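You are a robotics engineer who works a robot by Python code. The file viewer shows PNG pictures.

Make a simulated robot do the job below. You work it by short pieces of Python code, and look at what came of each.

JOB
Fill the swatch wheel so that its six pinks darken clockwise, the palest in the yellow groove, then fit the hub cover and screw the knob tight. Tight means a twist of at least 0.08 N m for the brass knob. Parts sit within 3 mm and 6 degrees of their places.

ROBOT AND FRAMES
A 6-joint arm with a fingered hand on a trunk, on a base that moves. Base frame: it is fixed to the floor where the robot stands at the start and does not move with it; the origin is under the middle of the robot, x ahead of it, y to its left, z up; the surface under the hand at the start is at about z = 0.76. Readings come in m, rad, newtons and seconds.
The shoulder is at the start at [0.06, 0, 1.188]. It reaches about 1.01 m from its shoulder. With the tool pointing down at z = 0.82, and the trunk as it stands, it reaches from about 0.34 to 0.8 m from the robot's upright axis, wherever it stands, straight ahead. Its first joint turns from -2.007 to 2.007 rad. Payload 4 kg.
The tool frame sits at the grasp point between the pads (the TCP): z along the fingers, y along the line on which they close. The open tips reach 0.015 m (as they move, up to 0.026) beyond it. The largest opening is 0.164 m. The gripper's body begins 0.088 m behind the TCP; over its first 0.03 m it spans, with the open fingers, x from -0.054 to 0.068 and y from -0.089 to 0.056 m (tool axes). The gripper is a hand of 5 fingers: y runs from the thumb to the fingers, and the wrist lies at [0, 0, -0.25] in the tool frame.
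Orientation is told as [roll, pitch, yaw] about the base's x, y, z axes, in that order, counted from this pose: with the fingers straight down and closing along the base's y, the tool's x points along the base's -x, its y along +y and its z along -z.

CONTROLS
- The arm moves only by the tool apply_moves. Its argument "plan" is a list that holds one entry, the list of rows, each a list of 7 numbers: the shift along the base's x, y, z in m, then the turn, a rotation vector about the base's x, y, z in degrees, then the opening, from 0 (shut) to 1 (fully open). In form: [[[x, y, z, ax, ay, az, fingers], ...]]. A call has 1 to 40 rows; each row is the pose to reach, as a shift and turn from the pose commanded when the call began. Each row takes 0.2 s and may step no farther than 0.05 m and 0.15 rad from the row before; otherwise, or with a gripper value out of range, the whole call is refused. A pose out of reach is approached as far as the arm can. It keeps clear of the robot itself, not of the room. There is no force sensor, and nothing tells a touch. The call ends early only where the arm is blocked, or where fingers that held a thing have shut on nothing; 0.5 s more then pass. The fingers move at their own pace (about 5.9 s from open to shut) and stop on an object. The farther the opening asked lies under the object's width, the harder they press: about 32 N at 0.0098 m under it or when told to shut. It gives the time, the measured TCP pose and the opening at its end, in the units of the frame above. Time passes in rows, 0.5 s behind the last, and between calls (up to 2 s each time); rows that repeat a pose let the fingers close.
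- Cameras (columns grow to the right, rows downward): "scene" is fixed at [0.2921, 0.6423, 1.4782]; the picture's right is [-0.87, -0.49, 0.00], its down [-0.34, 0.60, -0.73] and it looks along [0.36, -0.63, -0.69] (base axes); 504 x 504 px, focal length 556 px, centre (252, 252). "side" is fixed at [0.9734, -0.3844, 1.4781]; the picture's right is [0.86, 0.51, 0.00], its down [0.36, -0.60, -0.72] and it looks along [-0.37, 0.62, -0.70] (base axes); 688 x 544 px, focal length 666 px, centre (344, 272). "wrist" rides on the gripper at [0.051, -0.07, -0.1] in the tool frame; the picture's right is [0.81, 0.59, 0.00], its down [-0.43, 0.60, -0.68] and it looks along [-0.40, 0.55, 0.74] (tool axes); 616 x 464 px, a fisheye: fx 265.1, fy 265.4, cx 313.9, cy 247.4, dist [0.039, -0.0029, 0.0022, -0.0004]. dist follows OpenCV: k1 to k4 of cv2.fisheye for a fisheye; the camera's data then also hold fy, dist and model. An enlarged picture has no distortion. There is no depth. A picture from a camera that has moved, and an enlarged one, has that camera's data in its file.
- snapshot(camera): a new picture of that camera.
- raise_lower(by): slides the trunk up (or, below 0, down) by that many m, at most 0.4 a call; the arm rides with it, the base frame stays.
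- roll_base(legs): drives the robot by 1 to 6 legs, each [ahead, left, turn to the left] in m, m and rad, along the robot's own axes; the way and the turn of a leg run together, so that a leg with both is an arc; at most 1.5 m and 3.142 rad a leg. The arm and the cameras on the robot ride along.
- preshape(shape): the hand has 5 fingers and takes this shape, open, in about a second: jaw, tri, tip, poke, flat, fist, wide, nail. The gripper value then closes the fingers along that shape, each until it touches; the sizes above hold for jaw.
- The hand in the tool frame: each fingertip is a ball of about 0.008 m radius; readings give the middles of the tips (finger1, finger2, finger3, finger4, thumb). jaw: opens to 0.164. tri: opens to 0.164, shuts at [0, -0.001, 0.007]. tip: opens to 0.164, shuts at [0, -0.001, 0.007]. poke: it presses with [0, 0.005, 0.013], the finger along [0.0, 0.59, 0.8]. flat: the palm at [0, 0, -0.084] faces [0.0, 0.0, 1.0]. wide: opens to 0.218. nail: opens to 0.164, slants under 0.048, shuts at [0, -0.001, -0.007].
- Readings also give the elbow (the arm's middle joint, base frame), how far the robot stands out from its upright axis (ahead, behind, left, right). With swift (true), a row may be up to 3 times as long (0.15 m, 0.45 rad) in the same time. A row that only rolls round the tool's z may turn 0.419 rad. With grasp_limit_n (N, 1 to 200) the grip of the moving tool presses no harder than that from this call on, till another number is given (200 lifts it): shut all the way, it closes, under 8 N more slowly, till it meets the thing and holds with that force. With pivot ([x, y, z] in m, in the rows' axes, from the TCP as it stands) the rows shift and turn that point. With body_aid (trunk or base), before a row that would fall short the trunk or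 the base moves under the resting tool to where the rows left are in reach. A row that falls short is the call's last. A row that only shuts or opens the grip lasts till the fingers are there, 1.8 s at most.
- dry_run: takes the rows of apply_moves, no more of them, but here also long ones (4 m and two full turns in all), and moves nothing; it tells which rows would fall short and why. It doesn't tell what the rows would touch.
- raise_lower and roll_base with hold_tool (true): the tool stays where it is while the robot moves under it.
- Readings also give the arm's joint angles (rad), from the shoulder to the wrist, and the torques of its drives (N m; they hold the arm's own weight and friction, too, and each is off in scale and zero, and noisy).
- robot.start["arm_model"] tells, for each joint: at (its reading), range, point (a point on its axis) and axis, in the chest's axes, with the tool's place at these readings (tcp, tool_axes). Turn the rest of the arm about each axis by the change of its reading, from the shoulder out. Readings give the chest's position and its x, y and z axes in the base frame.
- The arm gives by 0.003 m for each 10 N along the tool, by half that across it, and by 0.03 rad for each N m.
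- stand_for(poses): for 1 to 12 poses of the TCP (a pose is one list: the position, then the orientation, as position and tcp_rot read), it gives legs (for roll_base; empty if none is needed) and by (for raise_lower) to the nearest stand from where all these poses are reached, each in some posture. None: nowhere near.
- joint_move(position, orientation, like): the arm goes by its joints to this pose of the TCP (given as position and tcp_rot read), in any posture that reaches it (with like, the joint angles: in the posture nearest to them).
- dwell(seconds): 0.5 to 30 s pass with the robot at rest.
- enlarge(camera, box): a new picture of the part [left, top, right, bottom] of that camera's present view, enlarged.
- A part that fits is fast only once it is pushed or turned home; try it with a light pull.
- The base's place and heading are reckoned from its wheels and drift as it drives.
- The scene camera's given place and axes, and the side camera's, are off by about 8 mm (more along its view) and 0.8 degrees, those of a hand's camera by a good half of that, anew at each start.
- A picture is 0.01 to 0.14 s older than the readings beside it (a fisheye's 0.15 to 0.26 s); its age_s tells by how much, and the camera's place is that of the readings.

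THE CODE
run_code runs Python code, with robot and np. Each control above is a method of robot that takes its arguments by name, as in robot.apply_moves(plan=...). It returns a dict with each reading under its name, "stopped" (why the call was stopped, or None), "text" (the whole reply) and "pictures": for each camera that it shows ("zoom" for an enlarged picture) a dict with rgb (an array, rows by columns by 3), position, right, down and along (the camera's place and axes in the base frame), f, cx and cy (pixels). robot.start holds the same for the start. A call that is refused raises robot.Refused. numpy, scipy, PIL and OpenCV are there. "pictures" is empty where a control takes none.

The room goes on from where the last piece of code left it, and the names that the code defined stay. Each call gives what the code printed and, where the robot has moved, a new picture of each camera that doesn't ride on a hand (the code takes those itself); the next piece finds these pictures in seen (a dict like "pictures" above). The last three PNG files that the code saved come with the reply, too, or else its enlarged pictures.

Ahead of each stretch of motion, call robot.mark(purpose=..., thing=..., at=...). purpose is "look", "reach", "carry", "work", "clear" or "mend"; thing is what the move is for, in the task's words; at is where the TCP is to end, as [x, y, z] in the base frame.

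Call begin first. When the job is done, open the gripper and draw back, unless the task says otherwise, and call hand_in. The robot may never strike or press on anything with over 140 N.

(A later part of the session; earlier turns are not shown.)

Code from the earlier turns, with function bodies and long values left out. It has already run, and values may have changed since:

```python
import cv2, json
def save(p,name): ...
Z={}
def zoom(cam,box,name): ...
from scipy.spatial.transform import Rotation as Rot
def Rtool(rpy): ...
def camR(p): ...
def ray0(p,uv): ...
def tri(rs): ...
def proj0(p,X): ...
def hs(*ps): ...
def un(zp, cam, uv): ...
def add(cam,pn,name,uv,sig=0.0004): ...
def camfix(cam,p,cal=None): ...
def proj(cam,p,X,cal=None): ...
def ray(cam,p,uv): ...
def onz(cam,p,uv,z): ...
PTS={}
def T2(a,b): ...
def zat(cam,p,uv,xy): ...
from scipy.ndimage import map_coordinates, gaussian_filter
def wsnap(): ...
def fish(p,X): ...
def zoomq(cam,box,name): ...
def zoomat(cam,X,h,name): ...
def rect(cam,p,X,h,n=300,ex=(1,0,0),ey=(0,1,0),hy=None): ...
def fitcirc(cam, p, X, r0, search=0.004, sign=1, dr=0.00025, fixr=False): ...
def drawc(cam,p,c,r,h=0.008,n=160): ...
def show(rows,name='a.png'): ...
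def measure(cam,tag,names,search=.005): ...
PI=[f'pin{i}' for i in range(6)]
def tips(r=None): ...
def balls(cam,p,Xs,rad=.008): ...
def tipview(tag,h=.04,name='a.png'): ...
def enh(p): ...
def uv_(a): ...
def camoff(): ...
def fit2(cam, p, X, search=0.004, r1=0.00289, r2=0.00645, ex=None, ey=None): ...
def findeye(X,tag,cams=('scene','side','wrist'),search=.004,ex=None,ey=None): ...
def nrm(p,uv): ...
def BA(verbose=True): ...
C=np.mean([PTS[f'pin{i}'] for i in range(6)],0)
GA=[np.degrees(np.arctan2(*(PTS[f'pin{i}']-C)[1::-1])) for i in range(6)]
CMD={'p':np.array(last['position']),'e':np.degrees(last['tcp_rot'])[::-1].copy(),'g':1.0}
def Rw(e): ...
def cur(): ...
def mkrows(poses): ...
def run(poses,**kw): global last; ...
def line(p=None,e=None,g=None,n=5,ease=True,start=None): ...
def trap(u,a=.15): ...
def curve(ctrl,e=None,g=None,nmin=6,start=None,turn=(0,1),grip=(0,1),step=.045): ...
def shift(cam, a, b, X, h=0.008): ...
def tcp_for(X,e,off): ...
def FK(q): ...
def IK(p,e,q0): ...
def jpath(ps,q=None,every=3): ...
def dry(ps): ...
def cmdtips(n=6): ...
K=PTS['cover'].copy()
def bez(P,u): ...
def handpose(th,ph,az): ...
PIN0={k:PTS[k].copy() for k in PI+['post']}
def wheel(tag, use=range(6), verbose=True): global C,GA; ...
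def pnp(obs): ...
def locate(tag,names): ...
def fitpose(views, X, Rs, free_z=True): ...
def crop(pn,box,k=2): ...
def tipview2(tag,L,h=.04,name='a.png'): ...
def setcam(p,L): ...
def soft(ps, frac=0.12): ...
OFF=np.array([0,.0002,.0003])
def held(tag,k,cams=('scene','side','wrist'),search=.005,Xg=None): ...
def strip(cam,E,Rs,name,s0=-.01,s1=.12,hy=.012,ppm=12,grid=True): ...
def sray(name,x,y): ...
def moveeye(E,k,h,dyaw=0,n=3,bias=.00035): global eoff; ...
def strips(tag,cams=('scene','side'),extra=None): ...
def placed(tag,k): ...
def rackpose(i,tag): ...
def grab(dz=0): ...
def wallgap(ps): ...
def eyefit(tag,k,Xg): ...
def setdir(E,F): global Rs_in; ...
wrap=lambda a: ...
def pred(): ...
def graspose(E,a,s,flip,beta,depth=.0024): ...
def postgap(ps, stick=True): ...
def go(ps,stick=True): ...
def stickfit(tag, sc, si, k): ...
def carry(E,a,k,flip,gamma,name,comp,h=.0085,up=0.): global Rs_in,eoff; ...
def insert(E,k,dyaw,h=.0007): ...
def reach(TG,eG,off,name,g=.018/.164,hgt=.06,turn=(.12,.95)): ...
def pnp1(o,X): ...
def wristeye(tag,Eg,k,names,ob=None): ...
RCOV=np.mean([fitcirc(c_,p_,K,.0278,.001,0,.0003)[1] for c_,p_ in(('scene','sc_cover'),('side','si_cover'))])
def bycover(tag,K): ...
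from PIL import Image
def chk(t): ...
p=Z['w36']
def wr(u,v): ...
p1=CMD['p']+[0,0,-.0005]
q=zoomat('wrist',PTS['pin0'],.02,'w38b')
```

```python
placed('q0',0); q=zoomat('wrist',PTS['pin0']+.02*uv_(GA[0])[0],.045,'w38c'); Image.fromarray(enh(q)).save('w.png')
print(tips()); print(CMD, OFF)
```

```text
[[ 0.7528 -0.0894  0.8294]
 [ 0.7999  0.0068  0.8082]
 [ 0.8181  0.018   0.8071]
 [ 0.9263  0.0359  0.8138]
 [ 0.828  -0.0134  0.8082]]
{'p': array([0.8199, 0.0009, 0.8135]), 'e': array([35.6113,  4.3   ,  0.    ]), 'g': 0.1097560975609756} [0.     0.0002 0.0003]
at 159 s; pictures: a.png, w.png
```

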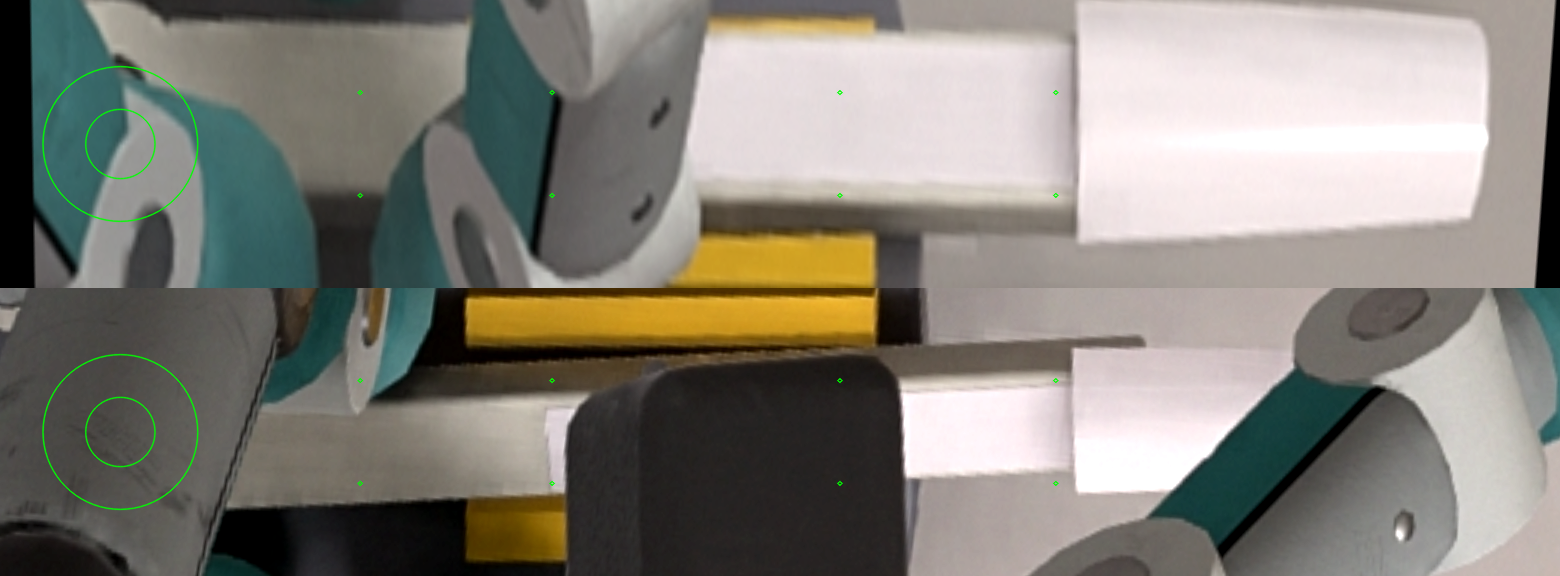

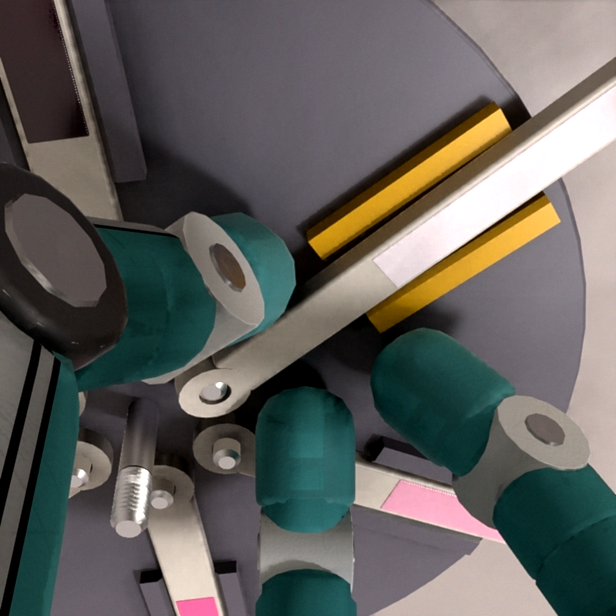

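```python
yt=Rw([CMD['e'][0],0,0]).apply([0,1.,0]); p0=CMD['p'].copy(); e=CMD['e'].copy()
top=p0+.003*yt; top[2]=.8262; end=top.copy(); end[2]=.8186; g=.004/.164
robot.mark(purpose='work',thing='palest pink swatch',at=end.tolist())
ps=[(p0+[0,0,.006],e,CMD['g']),(p0+[0,0,.0122],e,CMD['g']),(top+[0,0,.0003]-.001*yt,e,.011/.164),(top+[0,0,.0003],e,g)]
ps+=soft(line(end,n=4,start=ps[-1]),.05)
go(ps,False)
placed('q0',0); q=zoomat('wrist',PTS['pin0']+.02*uv_(GA[0])[0],.045,'w39c'); Image.fromarray(enh(q)).save('w.png')
```

```text
wall gap 0.0623 post gap 0.014
9 every row is in reach
t 161.9 pos [0.8167, 0.003, 0.8211] err mm [-1.5 -0.4  2.5] ypr [35.7   4.53 -0.63] open 0.0037 
 tips [[0.1112, -0.036, -0.0083], [0.0072, 0.0083, 0.0071], [-0.0063, 0.0077, 0.0072], [-0.1133, -0.0364, -0.0111], [-0.0004, -0.0098, 0.006]]
at 162 s; pictures: scene, side, a.png, w.png
```

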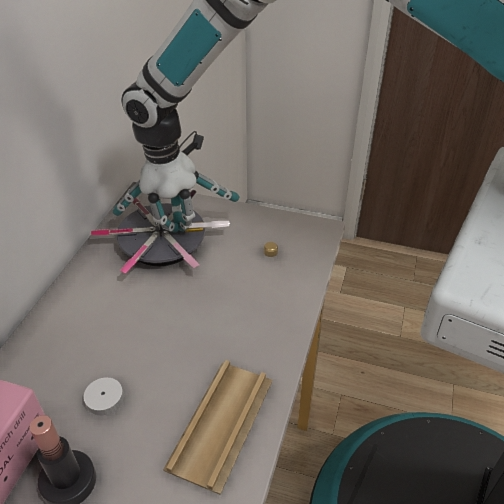

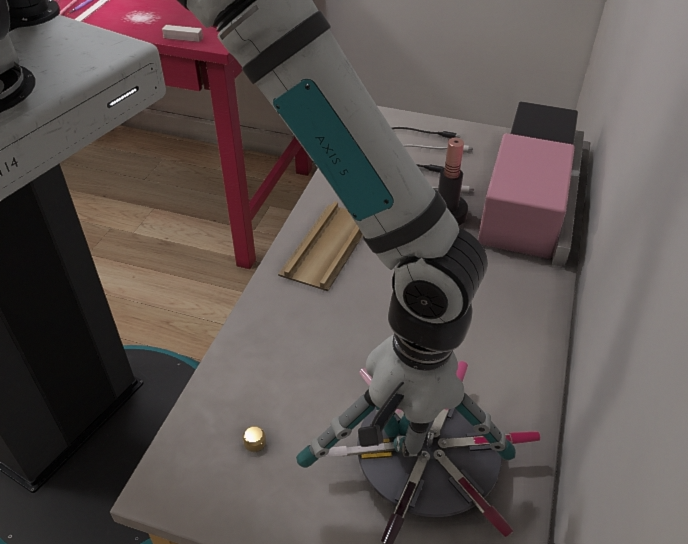

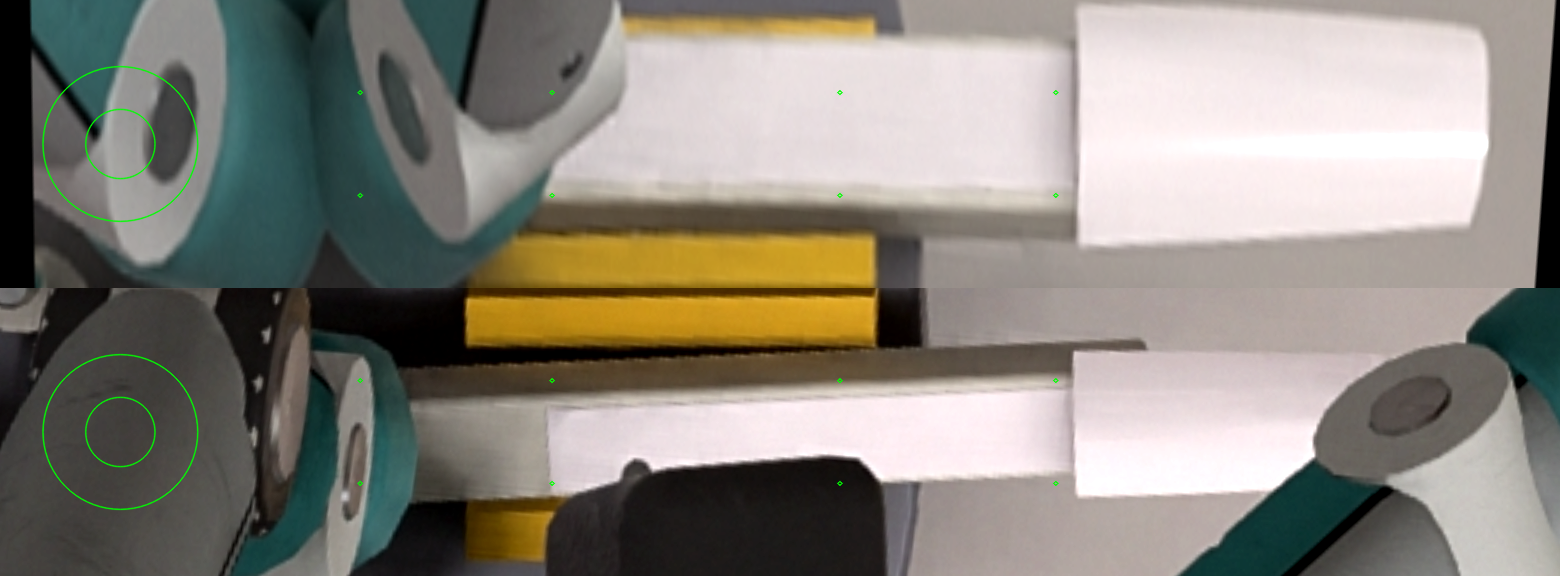

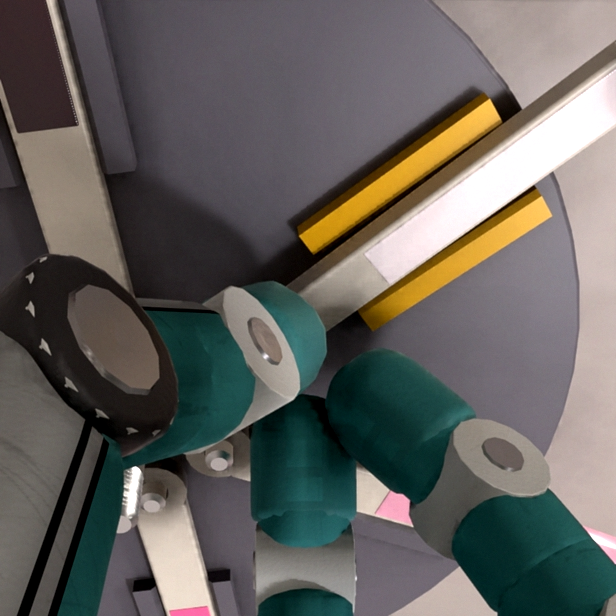

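```python
run(soft(line(CMD['p']-.001*yt+[0,0,-.002],n=3),.05))
placed('q0',0); q=zoomat('wrist',PTS['pin0']+.02*uv_(GA[0])[0],.045,'w40c'); Image.fromarray(enh(q)).save('w.png')
```

```text
t 162.8 pos [0.8156, 0.0017, 0.8176] err mm [-3.1 -0.9  1. ] ypr [35.7   4.53 -0.63] open 0.0037 
 tips [[0.1112, -0.036, -0.0083], [0.0072, 0.0083, 0.0071], [-0.0063, 0.0077, 0.0072], [-0.1133, -0.0364, -0.0111], [-0.0004, -0.0098, 0.006]]
at 163 s; pictures: scene, side, a.png, w.png
```

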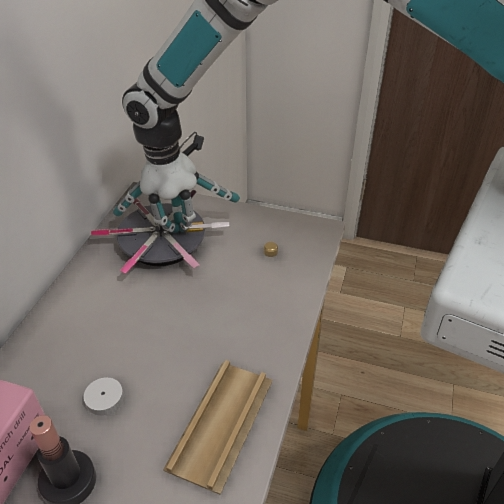

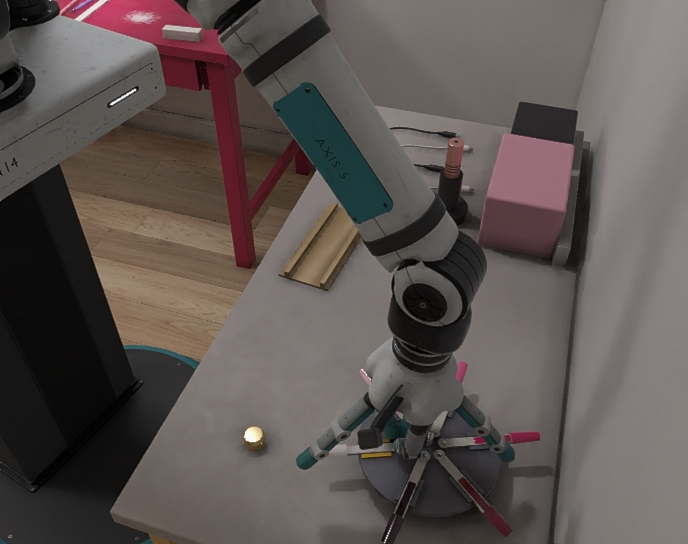

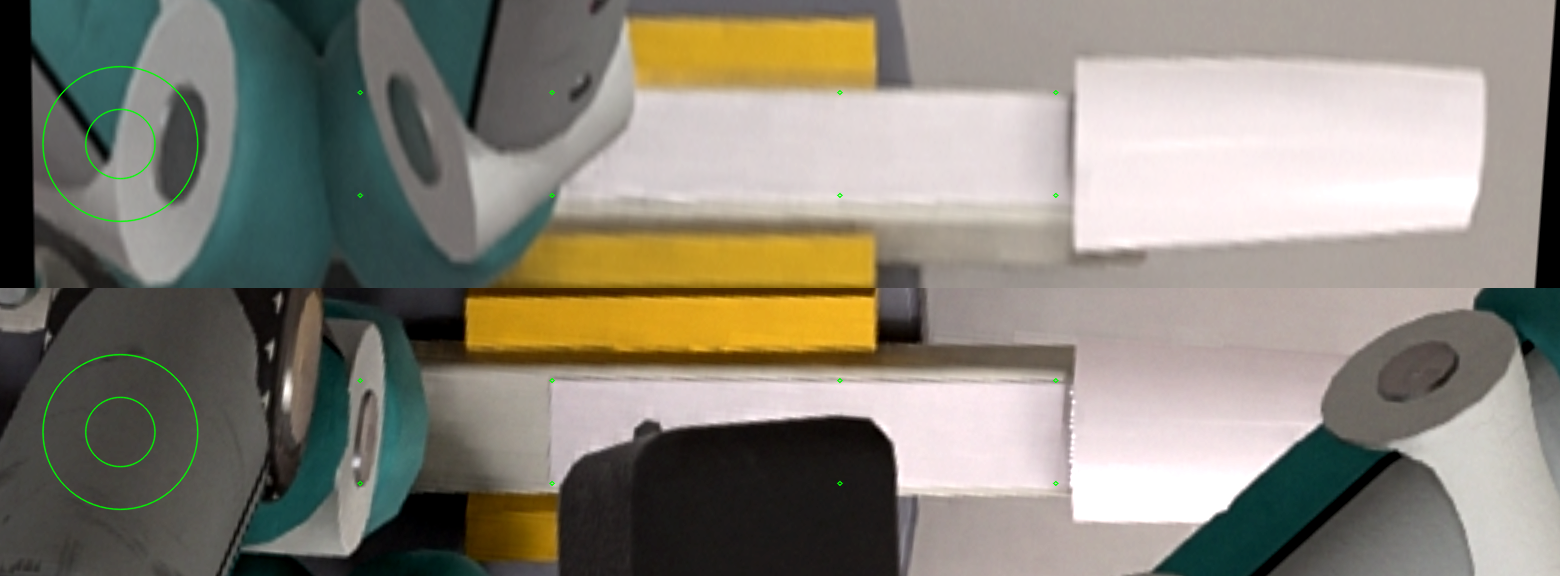

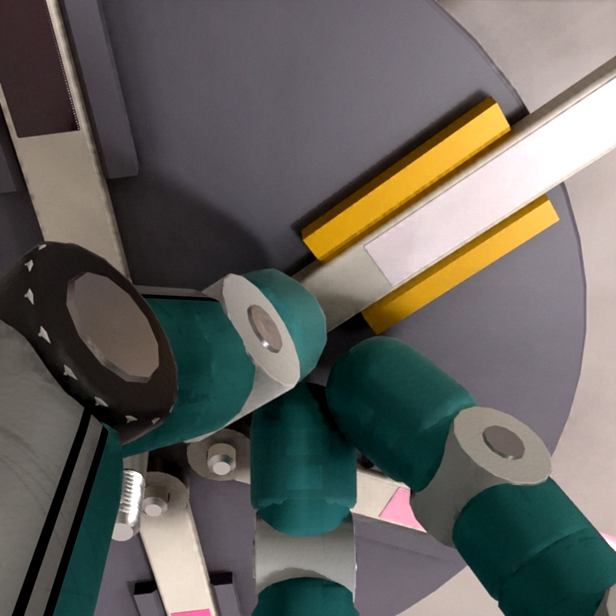

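```python
p0=CMD['p'].copy(); tg=np.array([.78,.12,.885])
robot.mark(purpose='clear',thing='palest pink swatch',at=tg.tolist())
ps=line(p0+[0,0,.008],n=1)
ps+=curve([p0+[-.005,0,.055],p0+[-.015,.03,.07],tg],e=[10,0,0],g=.06/.164,start=ps[-1],turn=(.25,1),grip=(.3,1))
go(ps,False)
robot.mark(purpose='reach',thing='hub cover',at=[float(K[0]),float(K[1]),.778])
last=robot.preshape(shape='jaw'); CMD['g']=1.; print(last['text'])
wheel('wh41')
wsnap(); a=zoomat('side',C,.14,'s41'); b=zoomat('scene',C,.14,'c41'); c=zoomat('wrist',C,.05,'w41'); d=zoomat('side',C,.04,'s41b')
show([[cv2.resize(enh(x),(700,700)) for x in(a,b)],[cv2.resize(enh(x),(700,700)) for x in(c,d)]])
```

```text
wall gap 0.0631 post gap 0.0153
7 every row is in reach
t 164.7 pos [0.7797, 0.1208, 0.8877] err mm [-0.3  0.8  2.7] ypr [ 9.8   0.23 -0.69] open 0.0357 
 tips [[0.1114, -0.0361, -0.0105], [0.015, 0.0203, 0.0068], [-0.0147, 0.0213, 0.0071], [-0.1133, -0.0364, -0.0111], [-0.0003, -0.0271, 0.0066]]
time_s: 165.8
position: [0.7798, 0.1206, 0.8875]
tcp_rot: [-0.011, 0.004, 0.173]
opening: 0.1565
shape: jaw
fingertips: [[0.0847, -0.0285, 0.0072], [0.0524, 0.0715, 0.0072], [-0.0524, 0.0714, 0.0071], [-0.086, -0.0281, 0.006], [0.0004, -0.0887, 0.0071]]
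joint angles: [-0.215, 0.77, 0.0, 1.648, -0.012, 0.726, -1.52]
joint torques: [0.06, -16.26, -0.57, -7.63, 0.0, 0.13, 0.17]
elbow: [0.4861, 0.0594, 1.4163]
trunk travel left (down, up): [-0.716, 0.274]
robot x, y, heading: [0.1576, 0.0039, -0.002]
stands out: [0.719, 0.332, 0.308, 0.308]
chest position: [0.1624, 0.0013, 1.189]
chest axes: [[1.0, 0.0005, -0.0019], [-0.0005, 1.0, -0.0013], [0.0019, 0.0013, 1.0]]
wheel moved mm [-0.14  0.22] deg -0.14 n 6 res 0.00014
at 166 s; pictures: scene, side, a.png
```

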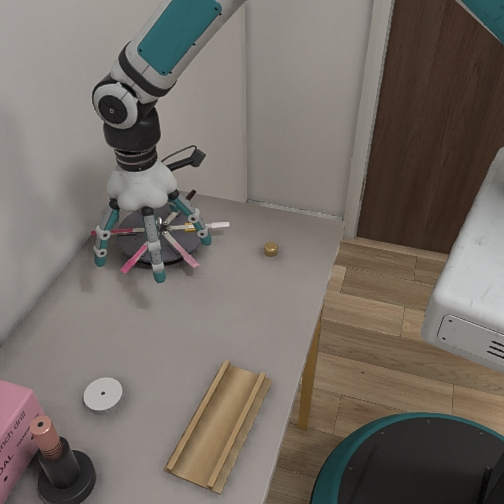

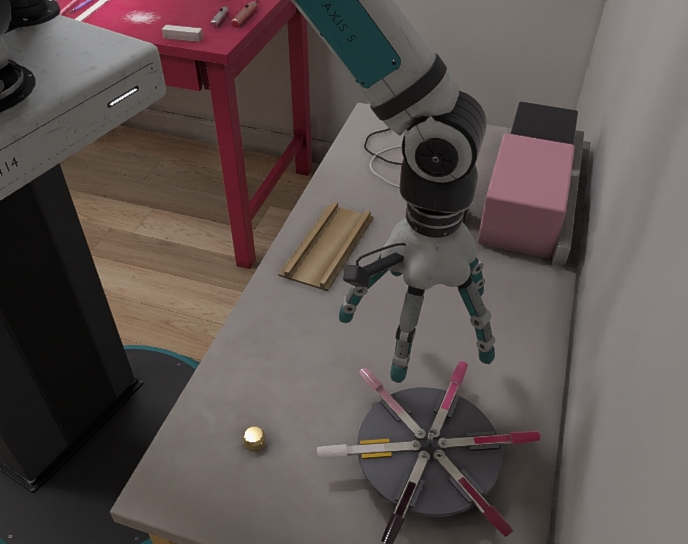

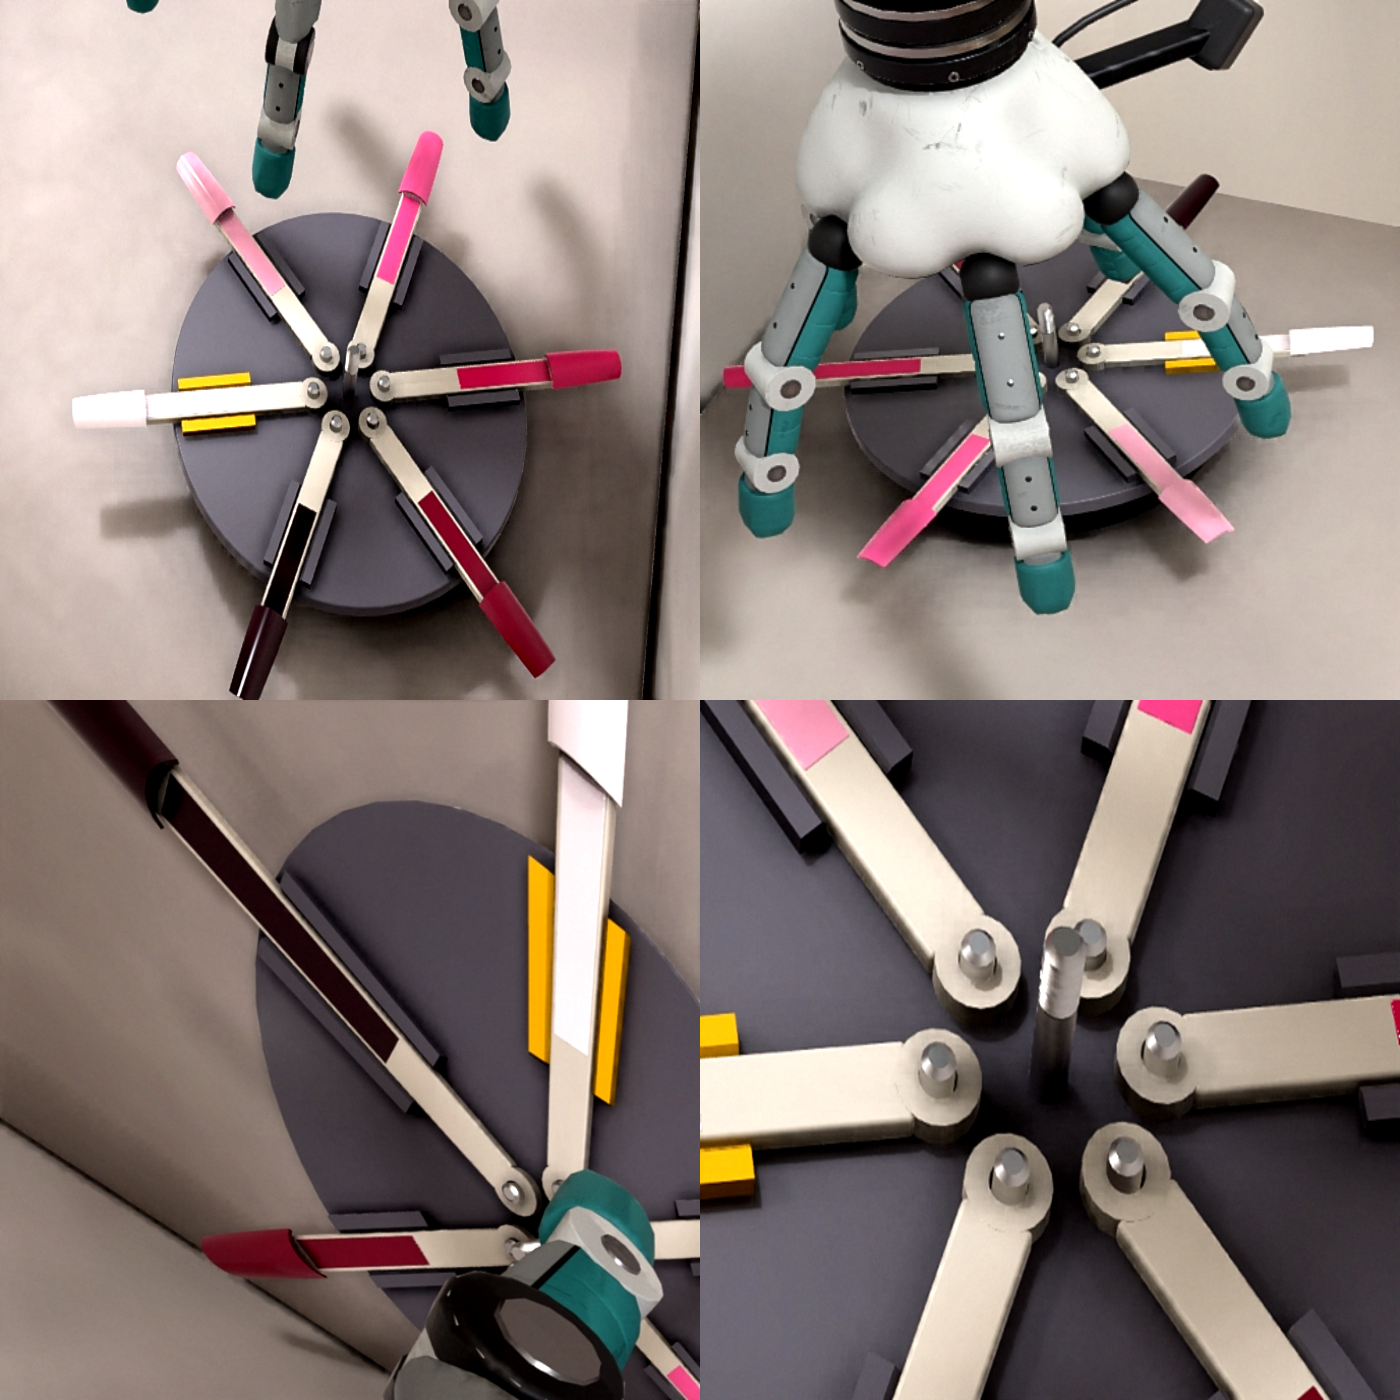

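```python
p=zoomat('scene',K,.04,'c41k'); c,r_,s_,uv=fitcirc('scene',p,K,.0033,.003,1); c2,r2,s2,uv2=fitcirc('scene',p,c,RCOV,.0006,0,.0003)
print(K,c,r_,c2,r2)
a=zoomat('scene',K+[0,.04,.03],.11,'c41k2')
kn=zoomat('side',PTS['knob']-[0,0,.008],.025,'s41kn'); kn2=zoomat('scene',PTS['knob']-[0,0,.008],.025,'c41kn')
show([[cv2.resize(enh(x),(600,600)) for x in(p,a)],[cv2.resize(enh(x),(600,600)) for x in(kn,kn2)]])
```

```text
[0.7163 0.3418 0.7755] [0.7163 0.3418 0.7755] 0.0033009588142160606 [0.7163 0.3418 0.7755] 0.027965932692913975
at 166 s; pictures: a.png
```

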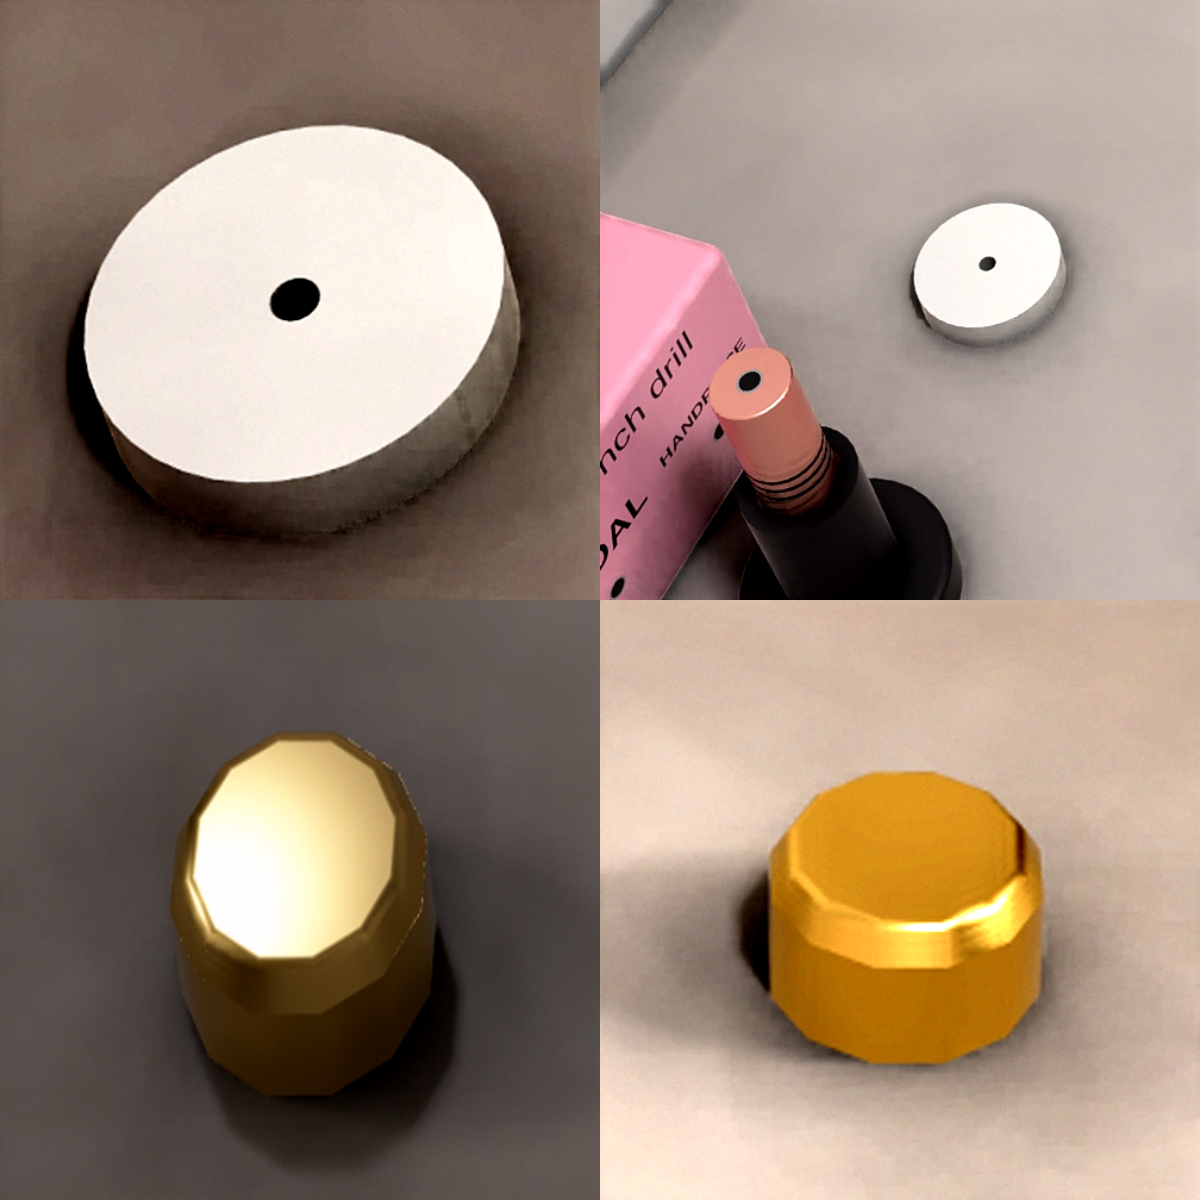

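```python
eK=np.array([-23.,0,0]); tg=np.array([K[0],K[1]-.0004,.800])
ps=curve([[.73,.22,.885],[K[0]-.01,K[1]-.03,.865],tg+[0,0,.03],tg],e=eK,g=.072/.164,nmin=15,turn=(0,.8),grip=(0,.05))
dry(ps); run(ps)
L=bycover('w42',K)
def five(tag,L=None,h=.06,name='a.png',c=None):
    Tt=tips() if L is None else L[0]+np.array(last['fingertips'])@L[1].T; c=Tt.mean(0) if c is None else c; ims=[]; wsnap()
    for cam in('wrist','scene','side'):
        p=zoomat(cam,c,h,f'{tag}_{cam}')
        if cam=='wrist' and L is not None: setcam(p,L)
        ims.append(balls(cam,p,Tt))
    show([ims],name)
five('f42',L)
```

```text
15 every row is in reach
t 169.3 pos [0.715, 0.3416, 0.8012] err mm [-1.3  0.2  1.2] ypr [-23.38   0.11  -0.69] open 0.0721 
 tips [[0.0409, -0.0133, 0.0054], [0.0257, 0.0356, 0.0075], [-0.0258, 0.0352, 0.0064], [-0.0422, -0.0127, 0.0063], [0.0003, -0.0435, 0.007]]
[-0.  0.  0.] 0.0032759868371249282 0.027992476312454717 6.250643875885638
tcp-cmd [ 0.11 -1.25 -0.15]
at 169 s; pictures: scene, side, b.png, a.png
```

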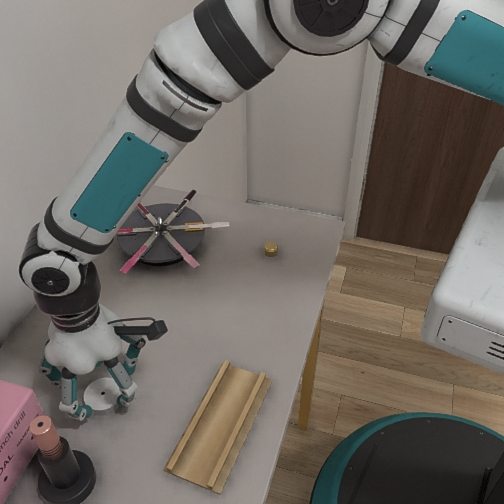

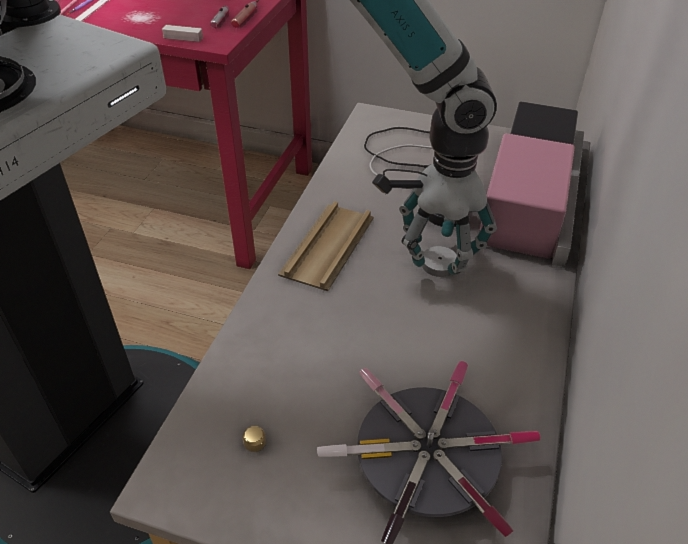

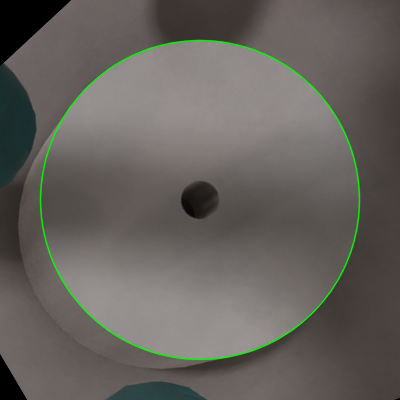

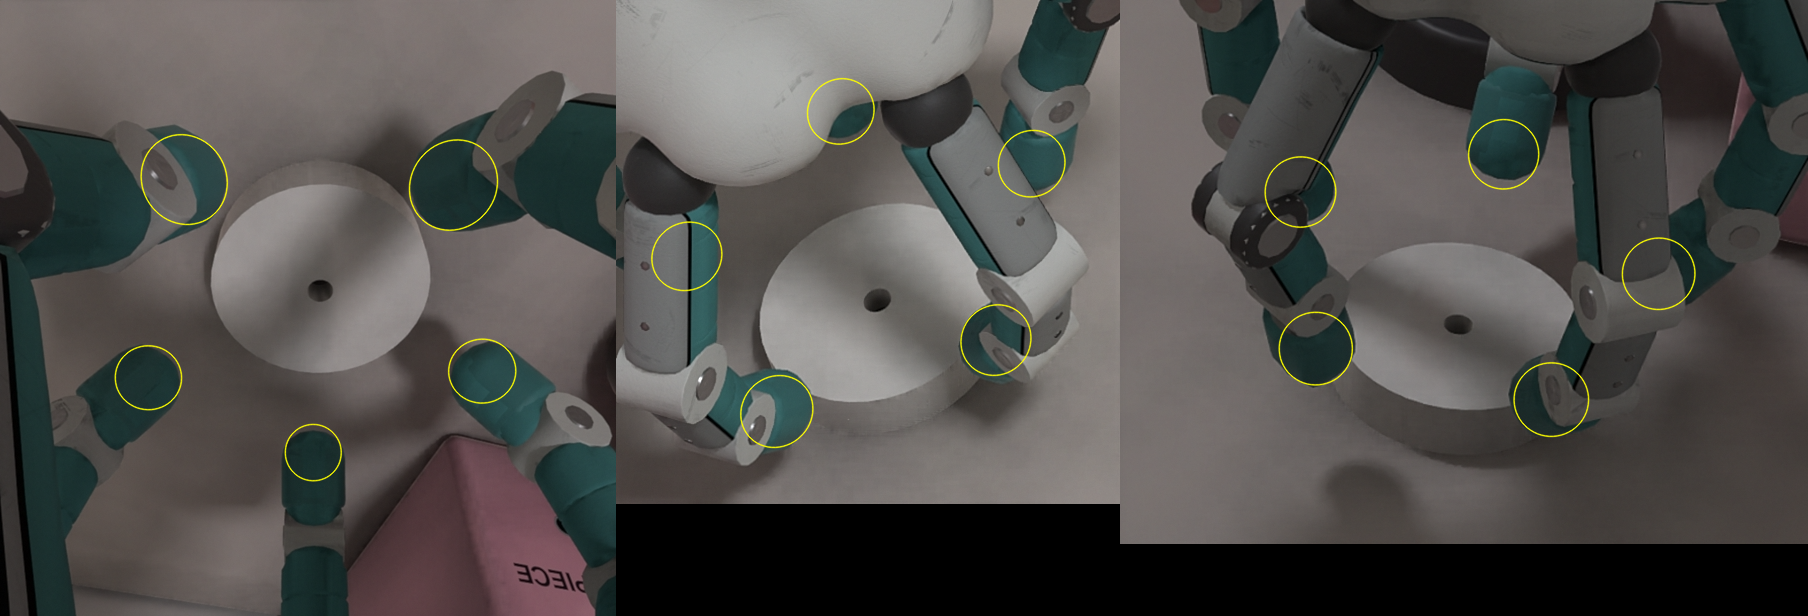

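```python
tg=np.array([K[0],K[1]+.0001,.7775])
ps=line(tg,n=4)
run(ps+[(tg,eK,0)],grasp_limit_n=6)
five('f43',h=.05)
def covfit(tag,Kg,search=.003):
    rs=[]; out={}
    for cam in('scene','side','wrist'):
        p=zoomat(cam,Kg,.036,f'{tag}k_{cam}'); c,r_,s_,uv=fitcirc(cam,p,Kg,.0033,search,1); out[cam]=(c,r_,s_,uv); print(cam,((c-Kg)*1000).round(2),round(r_*1000,2),round(s_,1))
        if cam!='wrist': rs.append(ray(cam,p,uv))
    X,e_=tri(rs); print('hole',X,'gap',np.round(np.array(e_)*1000,2),'minus cmd',((X-CMD['p'])*1000).round(2)); return X,out
X,o=covfit('f43',K)
```

```text
t 172.5 pos [0.7156, 0.3416, 0.7782] err mm [-0.7 -0.3  0.7] ypr [-23.38   0.11  -0.57] open 0.0502 
 tips [[0.0293, -0.01, 0.0071], [0.0194, 0.0257, 0.0058], [-0.0196, 0.0266, 0.0057], [-0.03, -0.0104, 0.0073], [-0.0008, -0.0329, 0.0056]]
scene [-0.18 -0.94  0.  ] 3.28 6.4
side [-0.25 -0.81  0.  ] 3.28 5.8
wrist [-1.68  0.66  0.  ] 3.25 6.1
hole [0.7161 0.3409 0.7756] gap [0.01 0.01] minus cmd [-0.22 -1.01 -1.87]
at 173 s; pictures: scene, side, a.png
```

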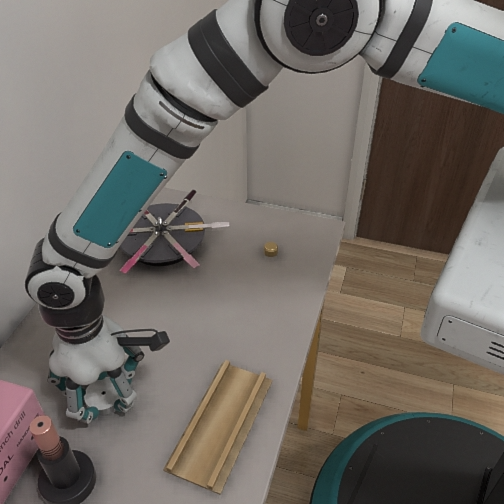

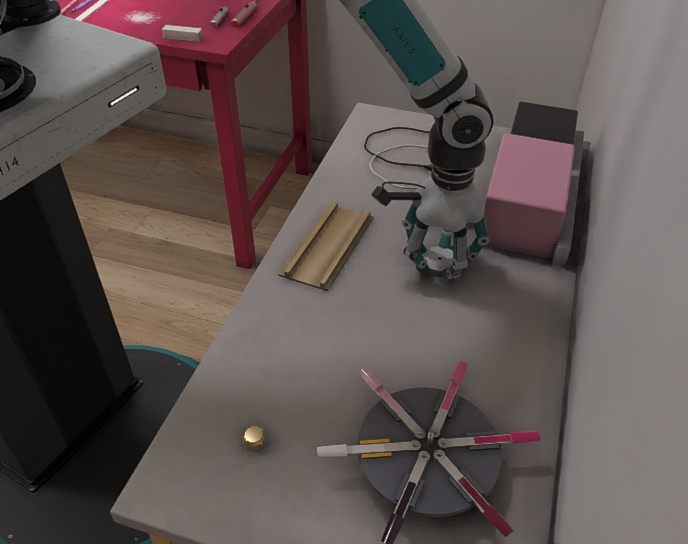

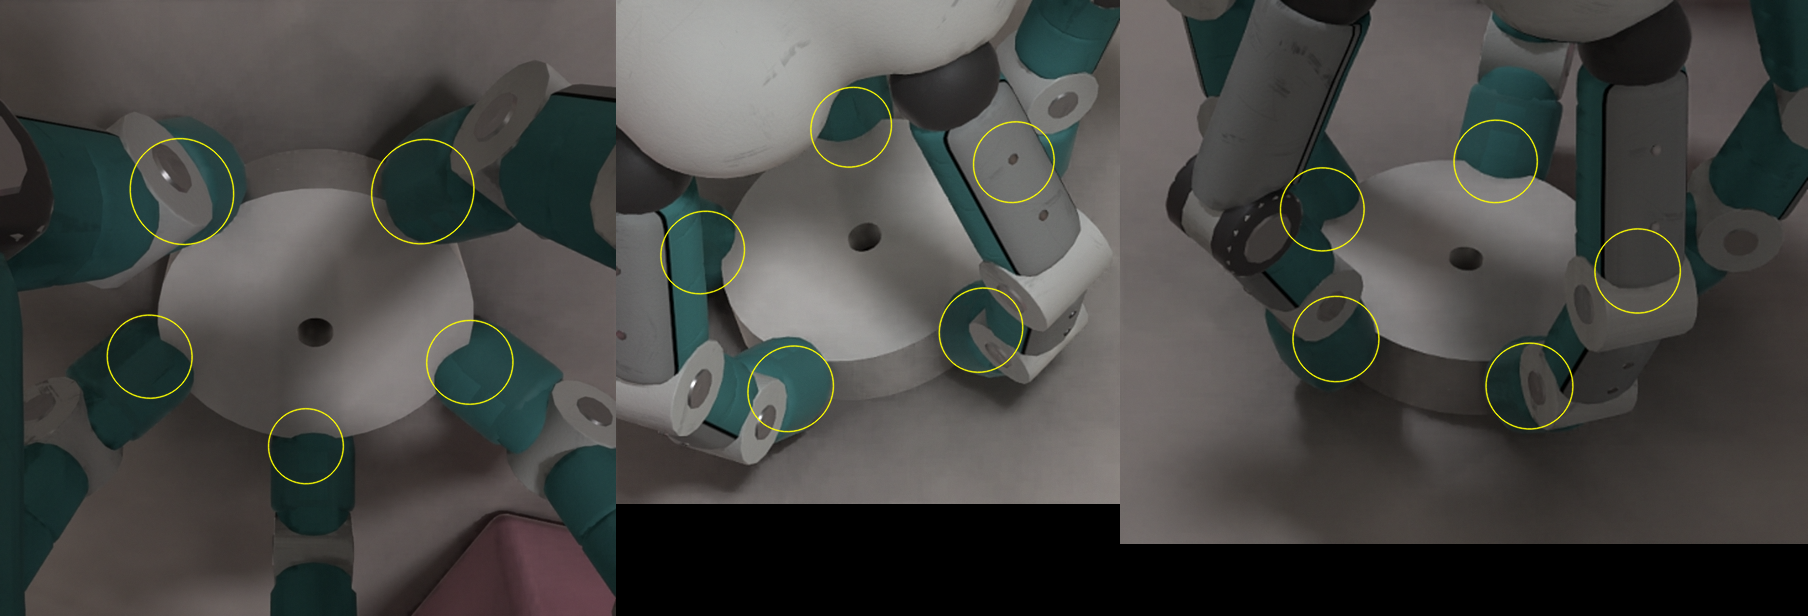

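```python
hoff=X-CMD['p']; print(PTS['post'])
p0=CMD['p'].copy(); tg=PTS['post']+[0,0,.014+.004]-hoff*[1,.5,1]
robot.mark(purpose='carry',thing='hub cover',at=[float(tg[0]),float(tg[1]),.818])
ps=[(p0+[0,0,.003],eK,0),(p0+[0,0,.011],eK,0)]
eW=np.array([-24.,0,0])
ps+=curve([p0+[0,-.005,.06],[.77,.2,.865],tg+[-.005,.015,.045],tg+[0,0,.025],tg+[0,0,.003]],e=eW,start=ps[-1],nmin=13)
ps+=[(tg+[0,0,.0003],eW,0),(tg,eW,0)]
print(np.array([p[0] for p in ps]).round(3)); dry(ps); run(ps)
X,o=covfit('f44',CMD['p']+hoff); print('hole-post',((X-PTS['post'])*1000).round(2)); five('f44',h=.05)
```

```text
[0.8482 0.0182 0.8282]
[[0.716 0.342 0.78 ]
 [0.716 0.342 0.788]
 [0.716 0.342 0.791]
 [0.717 0.338 0.799]
 [0.721 0.328 0.81 ]
 [0.73  0.305 0.825]
 [0.742 0.274 0.837]
 [0.757 0.237 0.848]
 [0.773 0.198 0.858]
 [0.79  0.159 0.865]
 [0.805 0.122 0.87 ]
 [0.819 0.089 0.873]
 [0.83  0.062 0.873]
 [0.839 0.042 0.871]
 [0.844 0.028 0.867]
 [0.847 0.021 0.861]
 [0.848 0.019 0.856]
 [0.848 0.019 0.852]
 [0.848 0.019 0.851]
 [0.848 0.019 0.848]
 [0.848 0.019 0.848]]
21 every row is in reach
t 176.8 pos [0.8478, 0.0196, 0.8479] err mm [-0.6  0.9 -0.2] ypr [-23.78   0.    -0.74] open 0.0511 
 tips [[0.03, -0.0107, 0.0057], [0.0194, 0.0257, 0.0058], [-0.0205, 0.0276, 0.0055], [-0.03, -0.0104, 0.0073], [-0.0008, -0.0329, 0.0056]]
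scene [ 0.72 -2.74  0.  ] 3.3 7.4
side [-1.35  0.49  0.  ] 3.29 8.0
Traceback (most recent call last):
  File "code114", line 9, in <module>
    X,o=covfit('f44',CMD['p']+hoff); print('hole-post',((X-PTS['post'])*1000).round(2)); five('f44',h=.05)
        ~~~~~~^^^^^^^^^^^^^^^^^^^^^
  File "code113", line 8, in covfit
    p=zoomat(cam,Kg,.036,f'{tag}k_{cam}'); c,r_,s_,uv=fitcirc(cam,p,Kg,.0033,search,1); out[cam]=(c,r_,s_,uv); print(cam,((c-Kg)*1000).round(2),round(r_*1000,2),round(s_,1))
  File "code12", line 18, in zoomat
    return zoomq(cam,box,name)
  File "code12", line 11, in zoomq
    p=robot.enlarge(camera=cam,box=box)['pictures']['zoom']; Z[name]=p; return p
      ~~~~~~~~~~~~~^^^^^^^^^^^^^^^^^^^^
Refused: -73 is not a number from 0 to 616
at 177 s; pictures: scene, side, 670_zoom.png, 671_zoom.png
```

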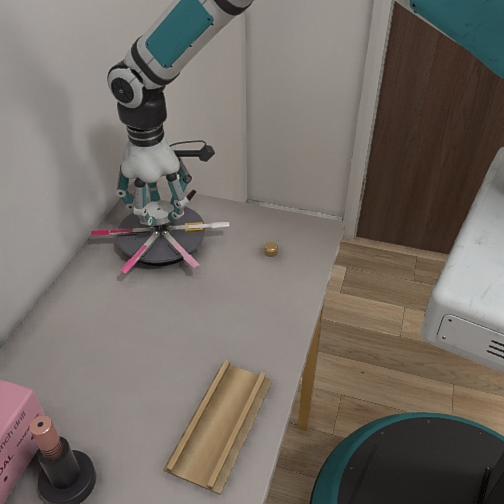

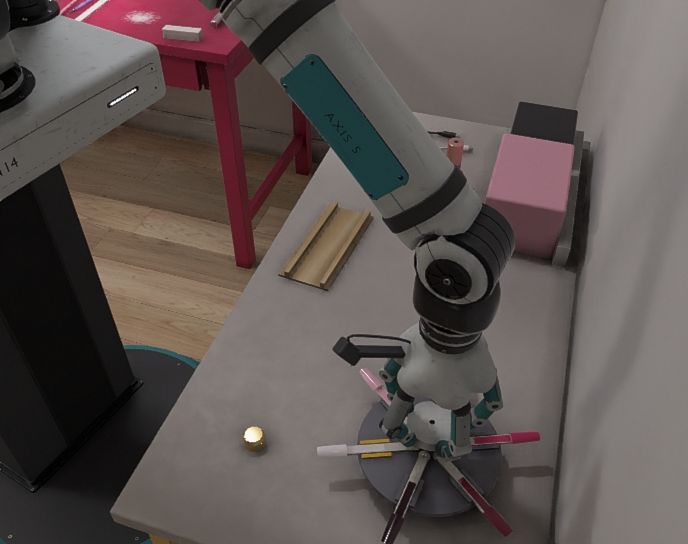

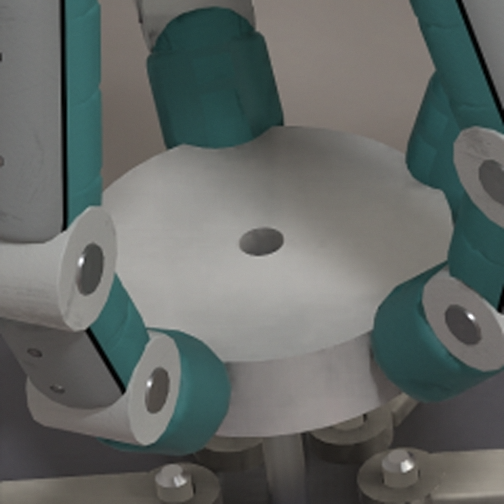

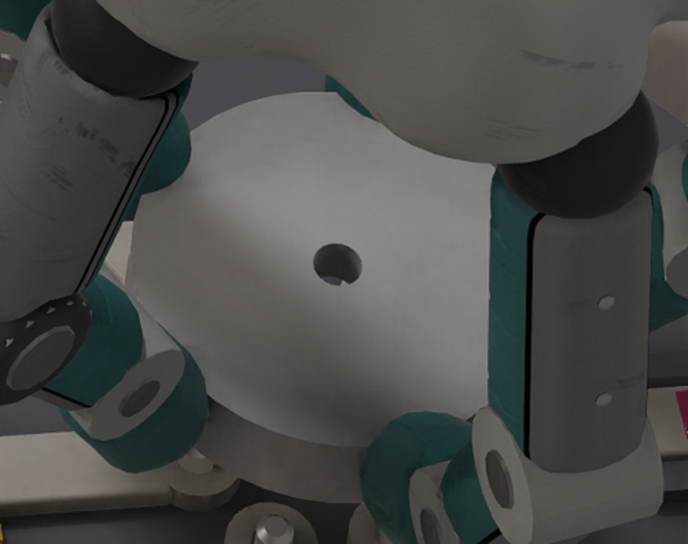

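```python
_cf=covfit
def covfit(tag,Kg,search=.003): wsnap(); return _cf(tag,Kg,search)
X,o=covfit('f44',CMD['p']+hoff); print('hole-post',((X-PTS['post'])*1000).round(2))
def covtilt(tag,X,cams=('scene','side'),R=.02795):
    th=np.linspace(0,2*np.pi,180,endpoint=False); D=np.stack([np.cos(th),np.sin(th),0*th],1)
    G={c:gaussian_filter(Z[f'{tag}k_{c}']['rgb'].astype(float).mean(2),.8) for c in cams}
    def sc(q,dr=.0003):
        Dd=Rot.from_rotvec(np.radians([q[0],q[1],0])).apply(D); s=0
        for c in cams:
            p=Z[f'{tag}k_{c}']; a=proj(c,p,X+Dd*(R+dr))-.5; b=proj(c,p,X+Dd*(R-dr))-.5
            s+=np.sqrt(np.abs(map_coordinates(G[c],a.T[::-1],order=1,mode='nearest')-map_coordinates(G[c],b.T[::-1],order=1,mode='nearest'))).mean()
        return -s
    b=min((sc((x,y)),x,y) for x in np.arange(-6,6,.25) for y in np.arange(-6,6,.25)); print('tilt about x,y',b)
    Dd=Rot.from_rotvec(np.radians([b[1],b[2],0])).apply(D); ims=[]
    for c in cams:
        p=Z[f'{tag}k_{c}']; im=cv2.resize(enh(p),None,fx=1.4,fy=1.4)
        for u in proj(c,p,X+Dd[::3]*R): cv2.circle(im,tuple(int(x*1.4) for x in u),1,(0,255,0),-1)
        for z in np.arange(0,.031,.002): cv2.circle(im,tuple(int(x*1.4) for x in proj(c,p,PTS['post']-[0,0,z])),1,(255,0,0),-1)
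        for n_ in PI: cv2.circle(im,tuple(int(x*1.4) for x in proj(c,p,PTS[n_])),1,(255,0,0),-1)
        ims.append(im)
    show([ims]); return b[1:]
tl=covtilt('f44',X); print(PIN0['post'],PTS['post'],np.mean([PTS[n_] for n_ in PI],0))
```

```text
scene [ 0.72 -2.74  0.  ] 3.3 7.4
side [-1.35  0.49  0.  ] 3.29 8.0
wrist [0.29 1.48 0.  ] 3.29 7.7
hole [0.8472 0.0169 0.8482] gap [0.03 0.03] minus cmd [-1.21 -1.82  0.12]
hole-post [-0.98 -1.31 19.99]
tilt about x,y (np.float64(-6.36137976237699), np.float64(0.0), np.float64(0.25))
[0.8483 0.018  0.8282] [0.8482 0.0182 0.8282] [0.8482 0.0181 0.8061]
at 177 s; pictures: a.png
```

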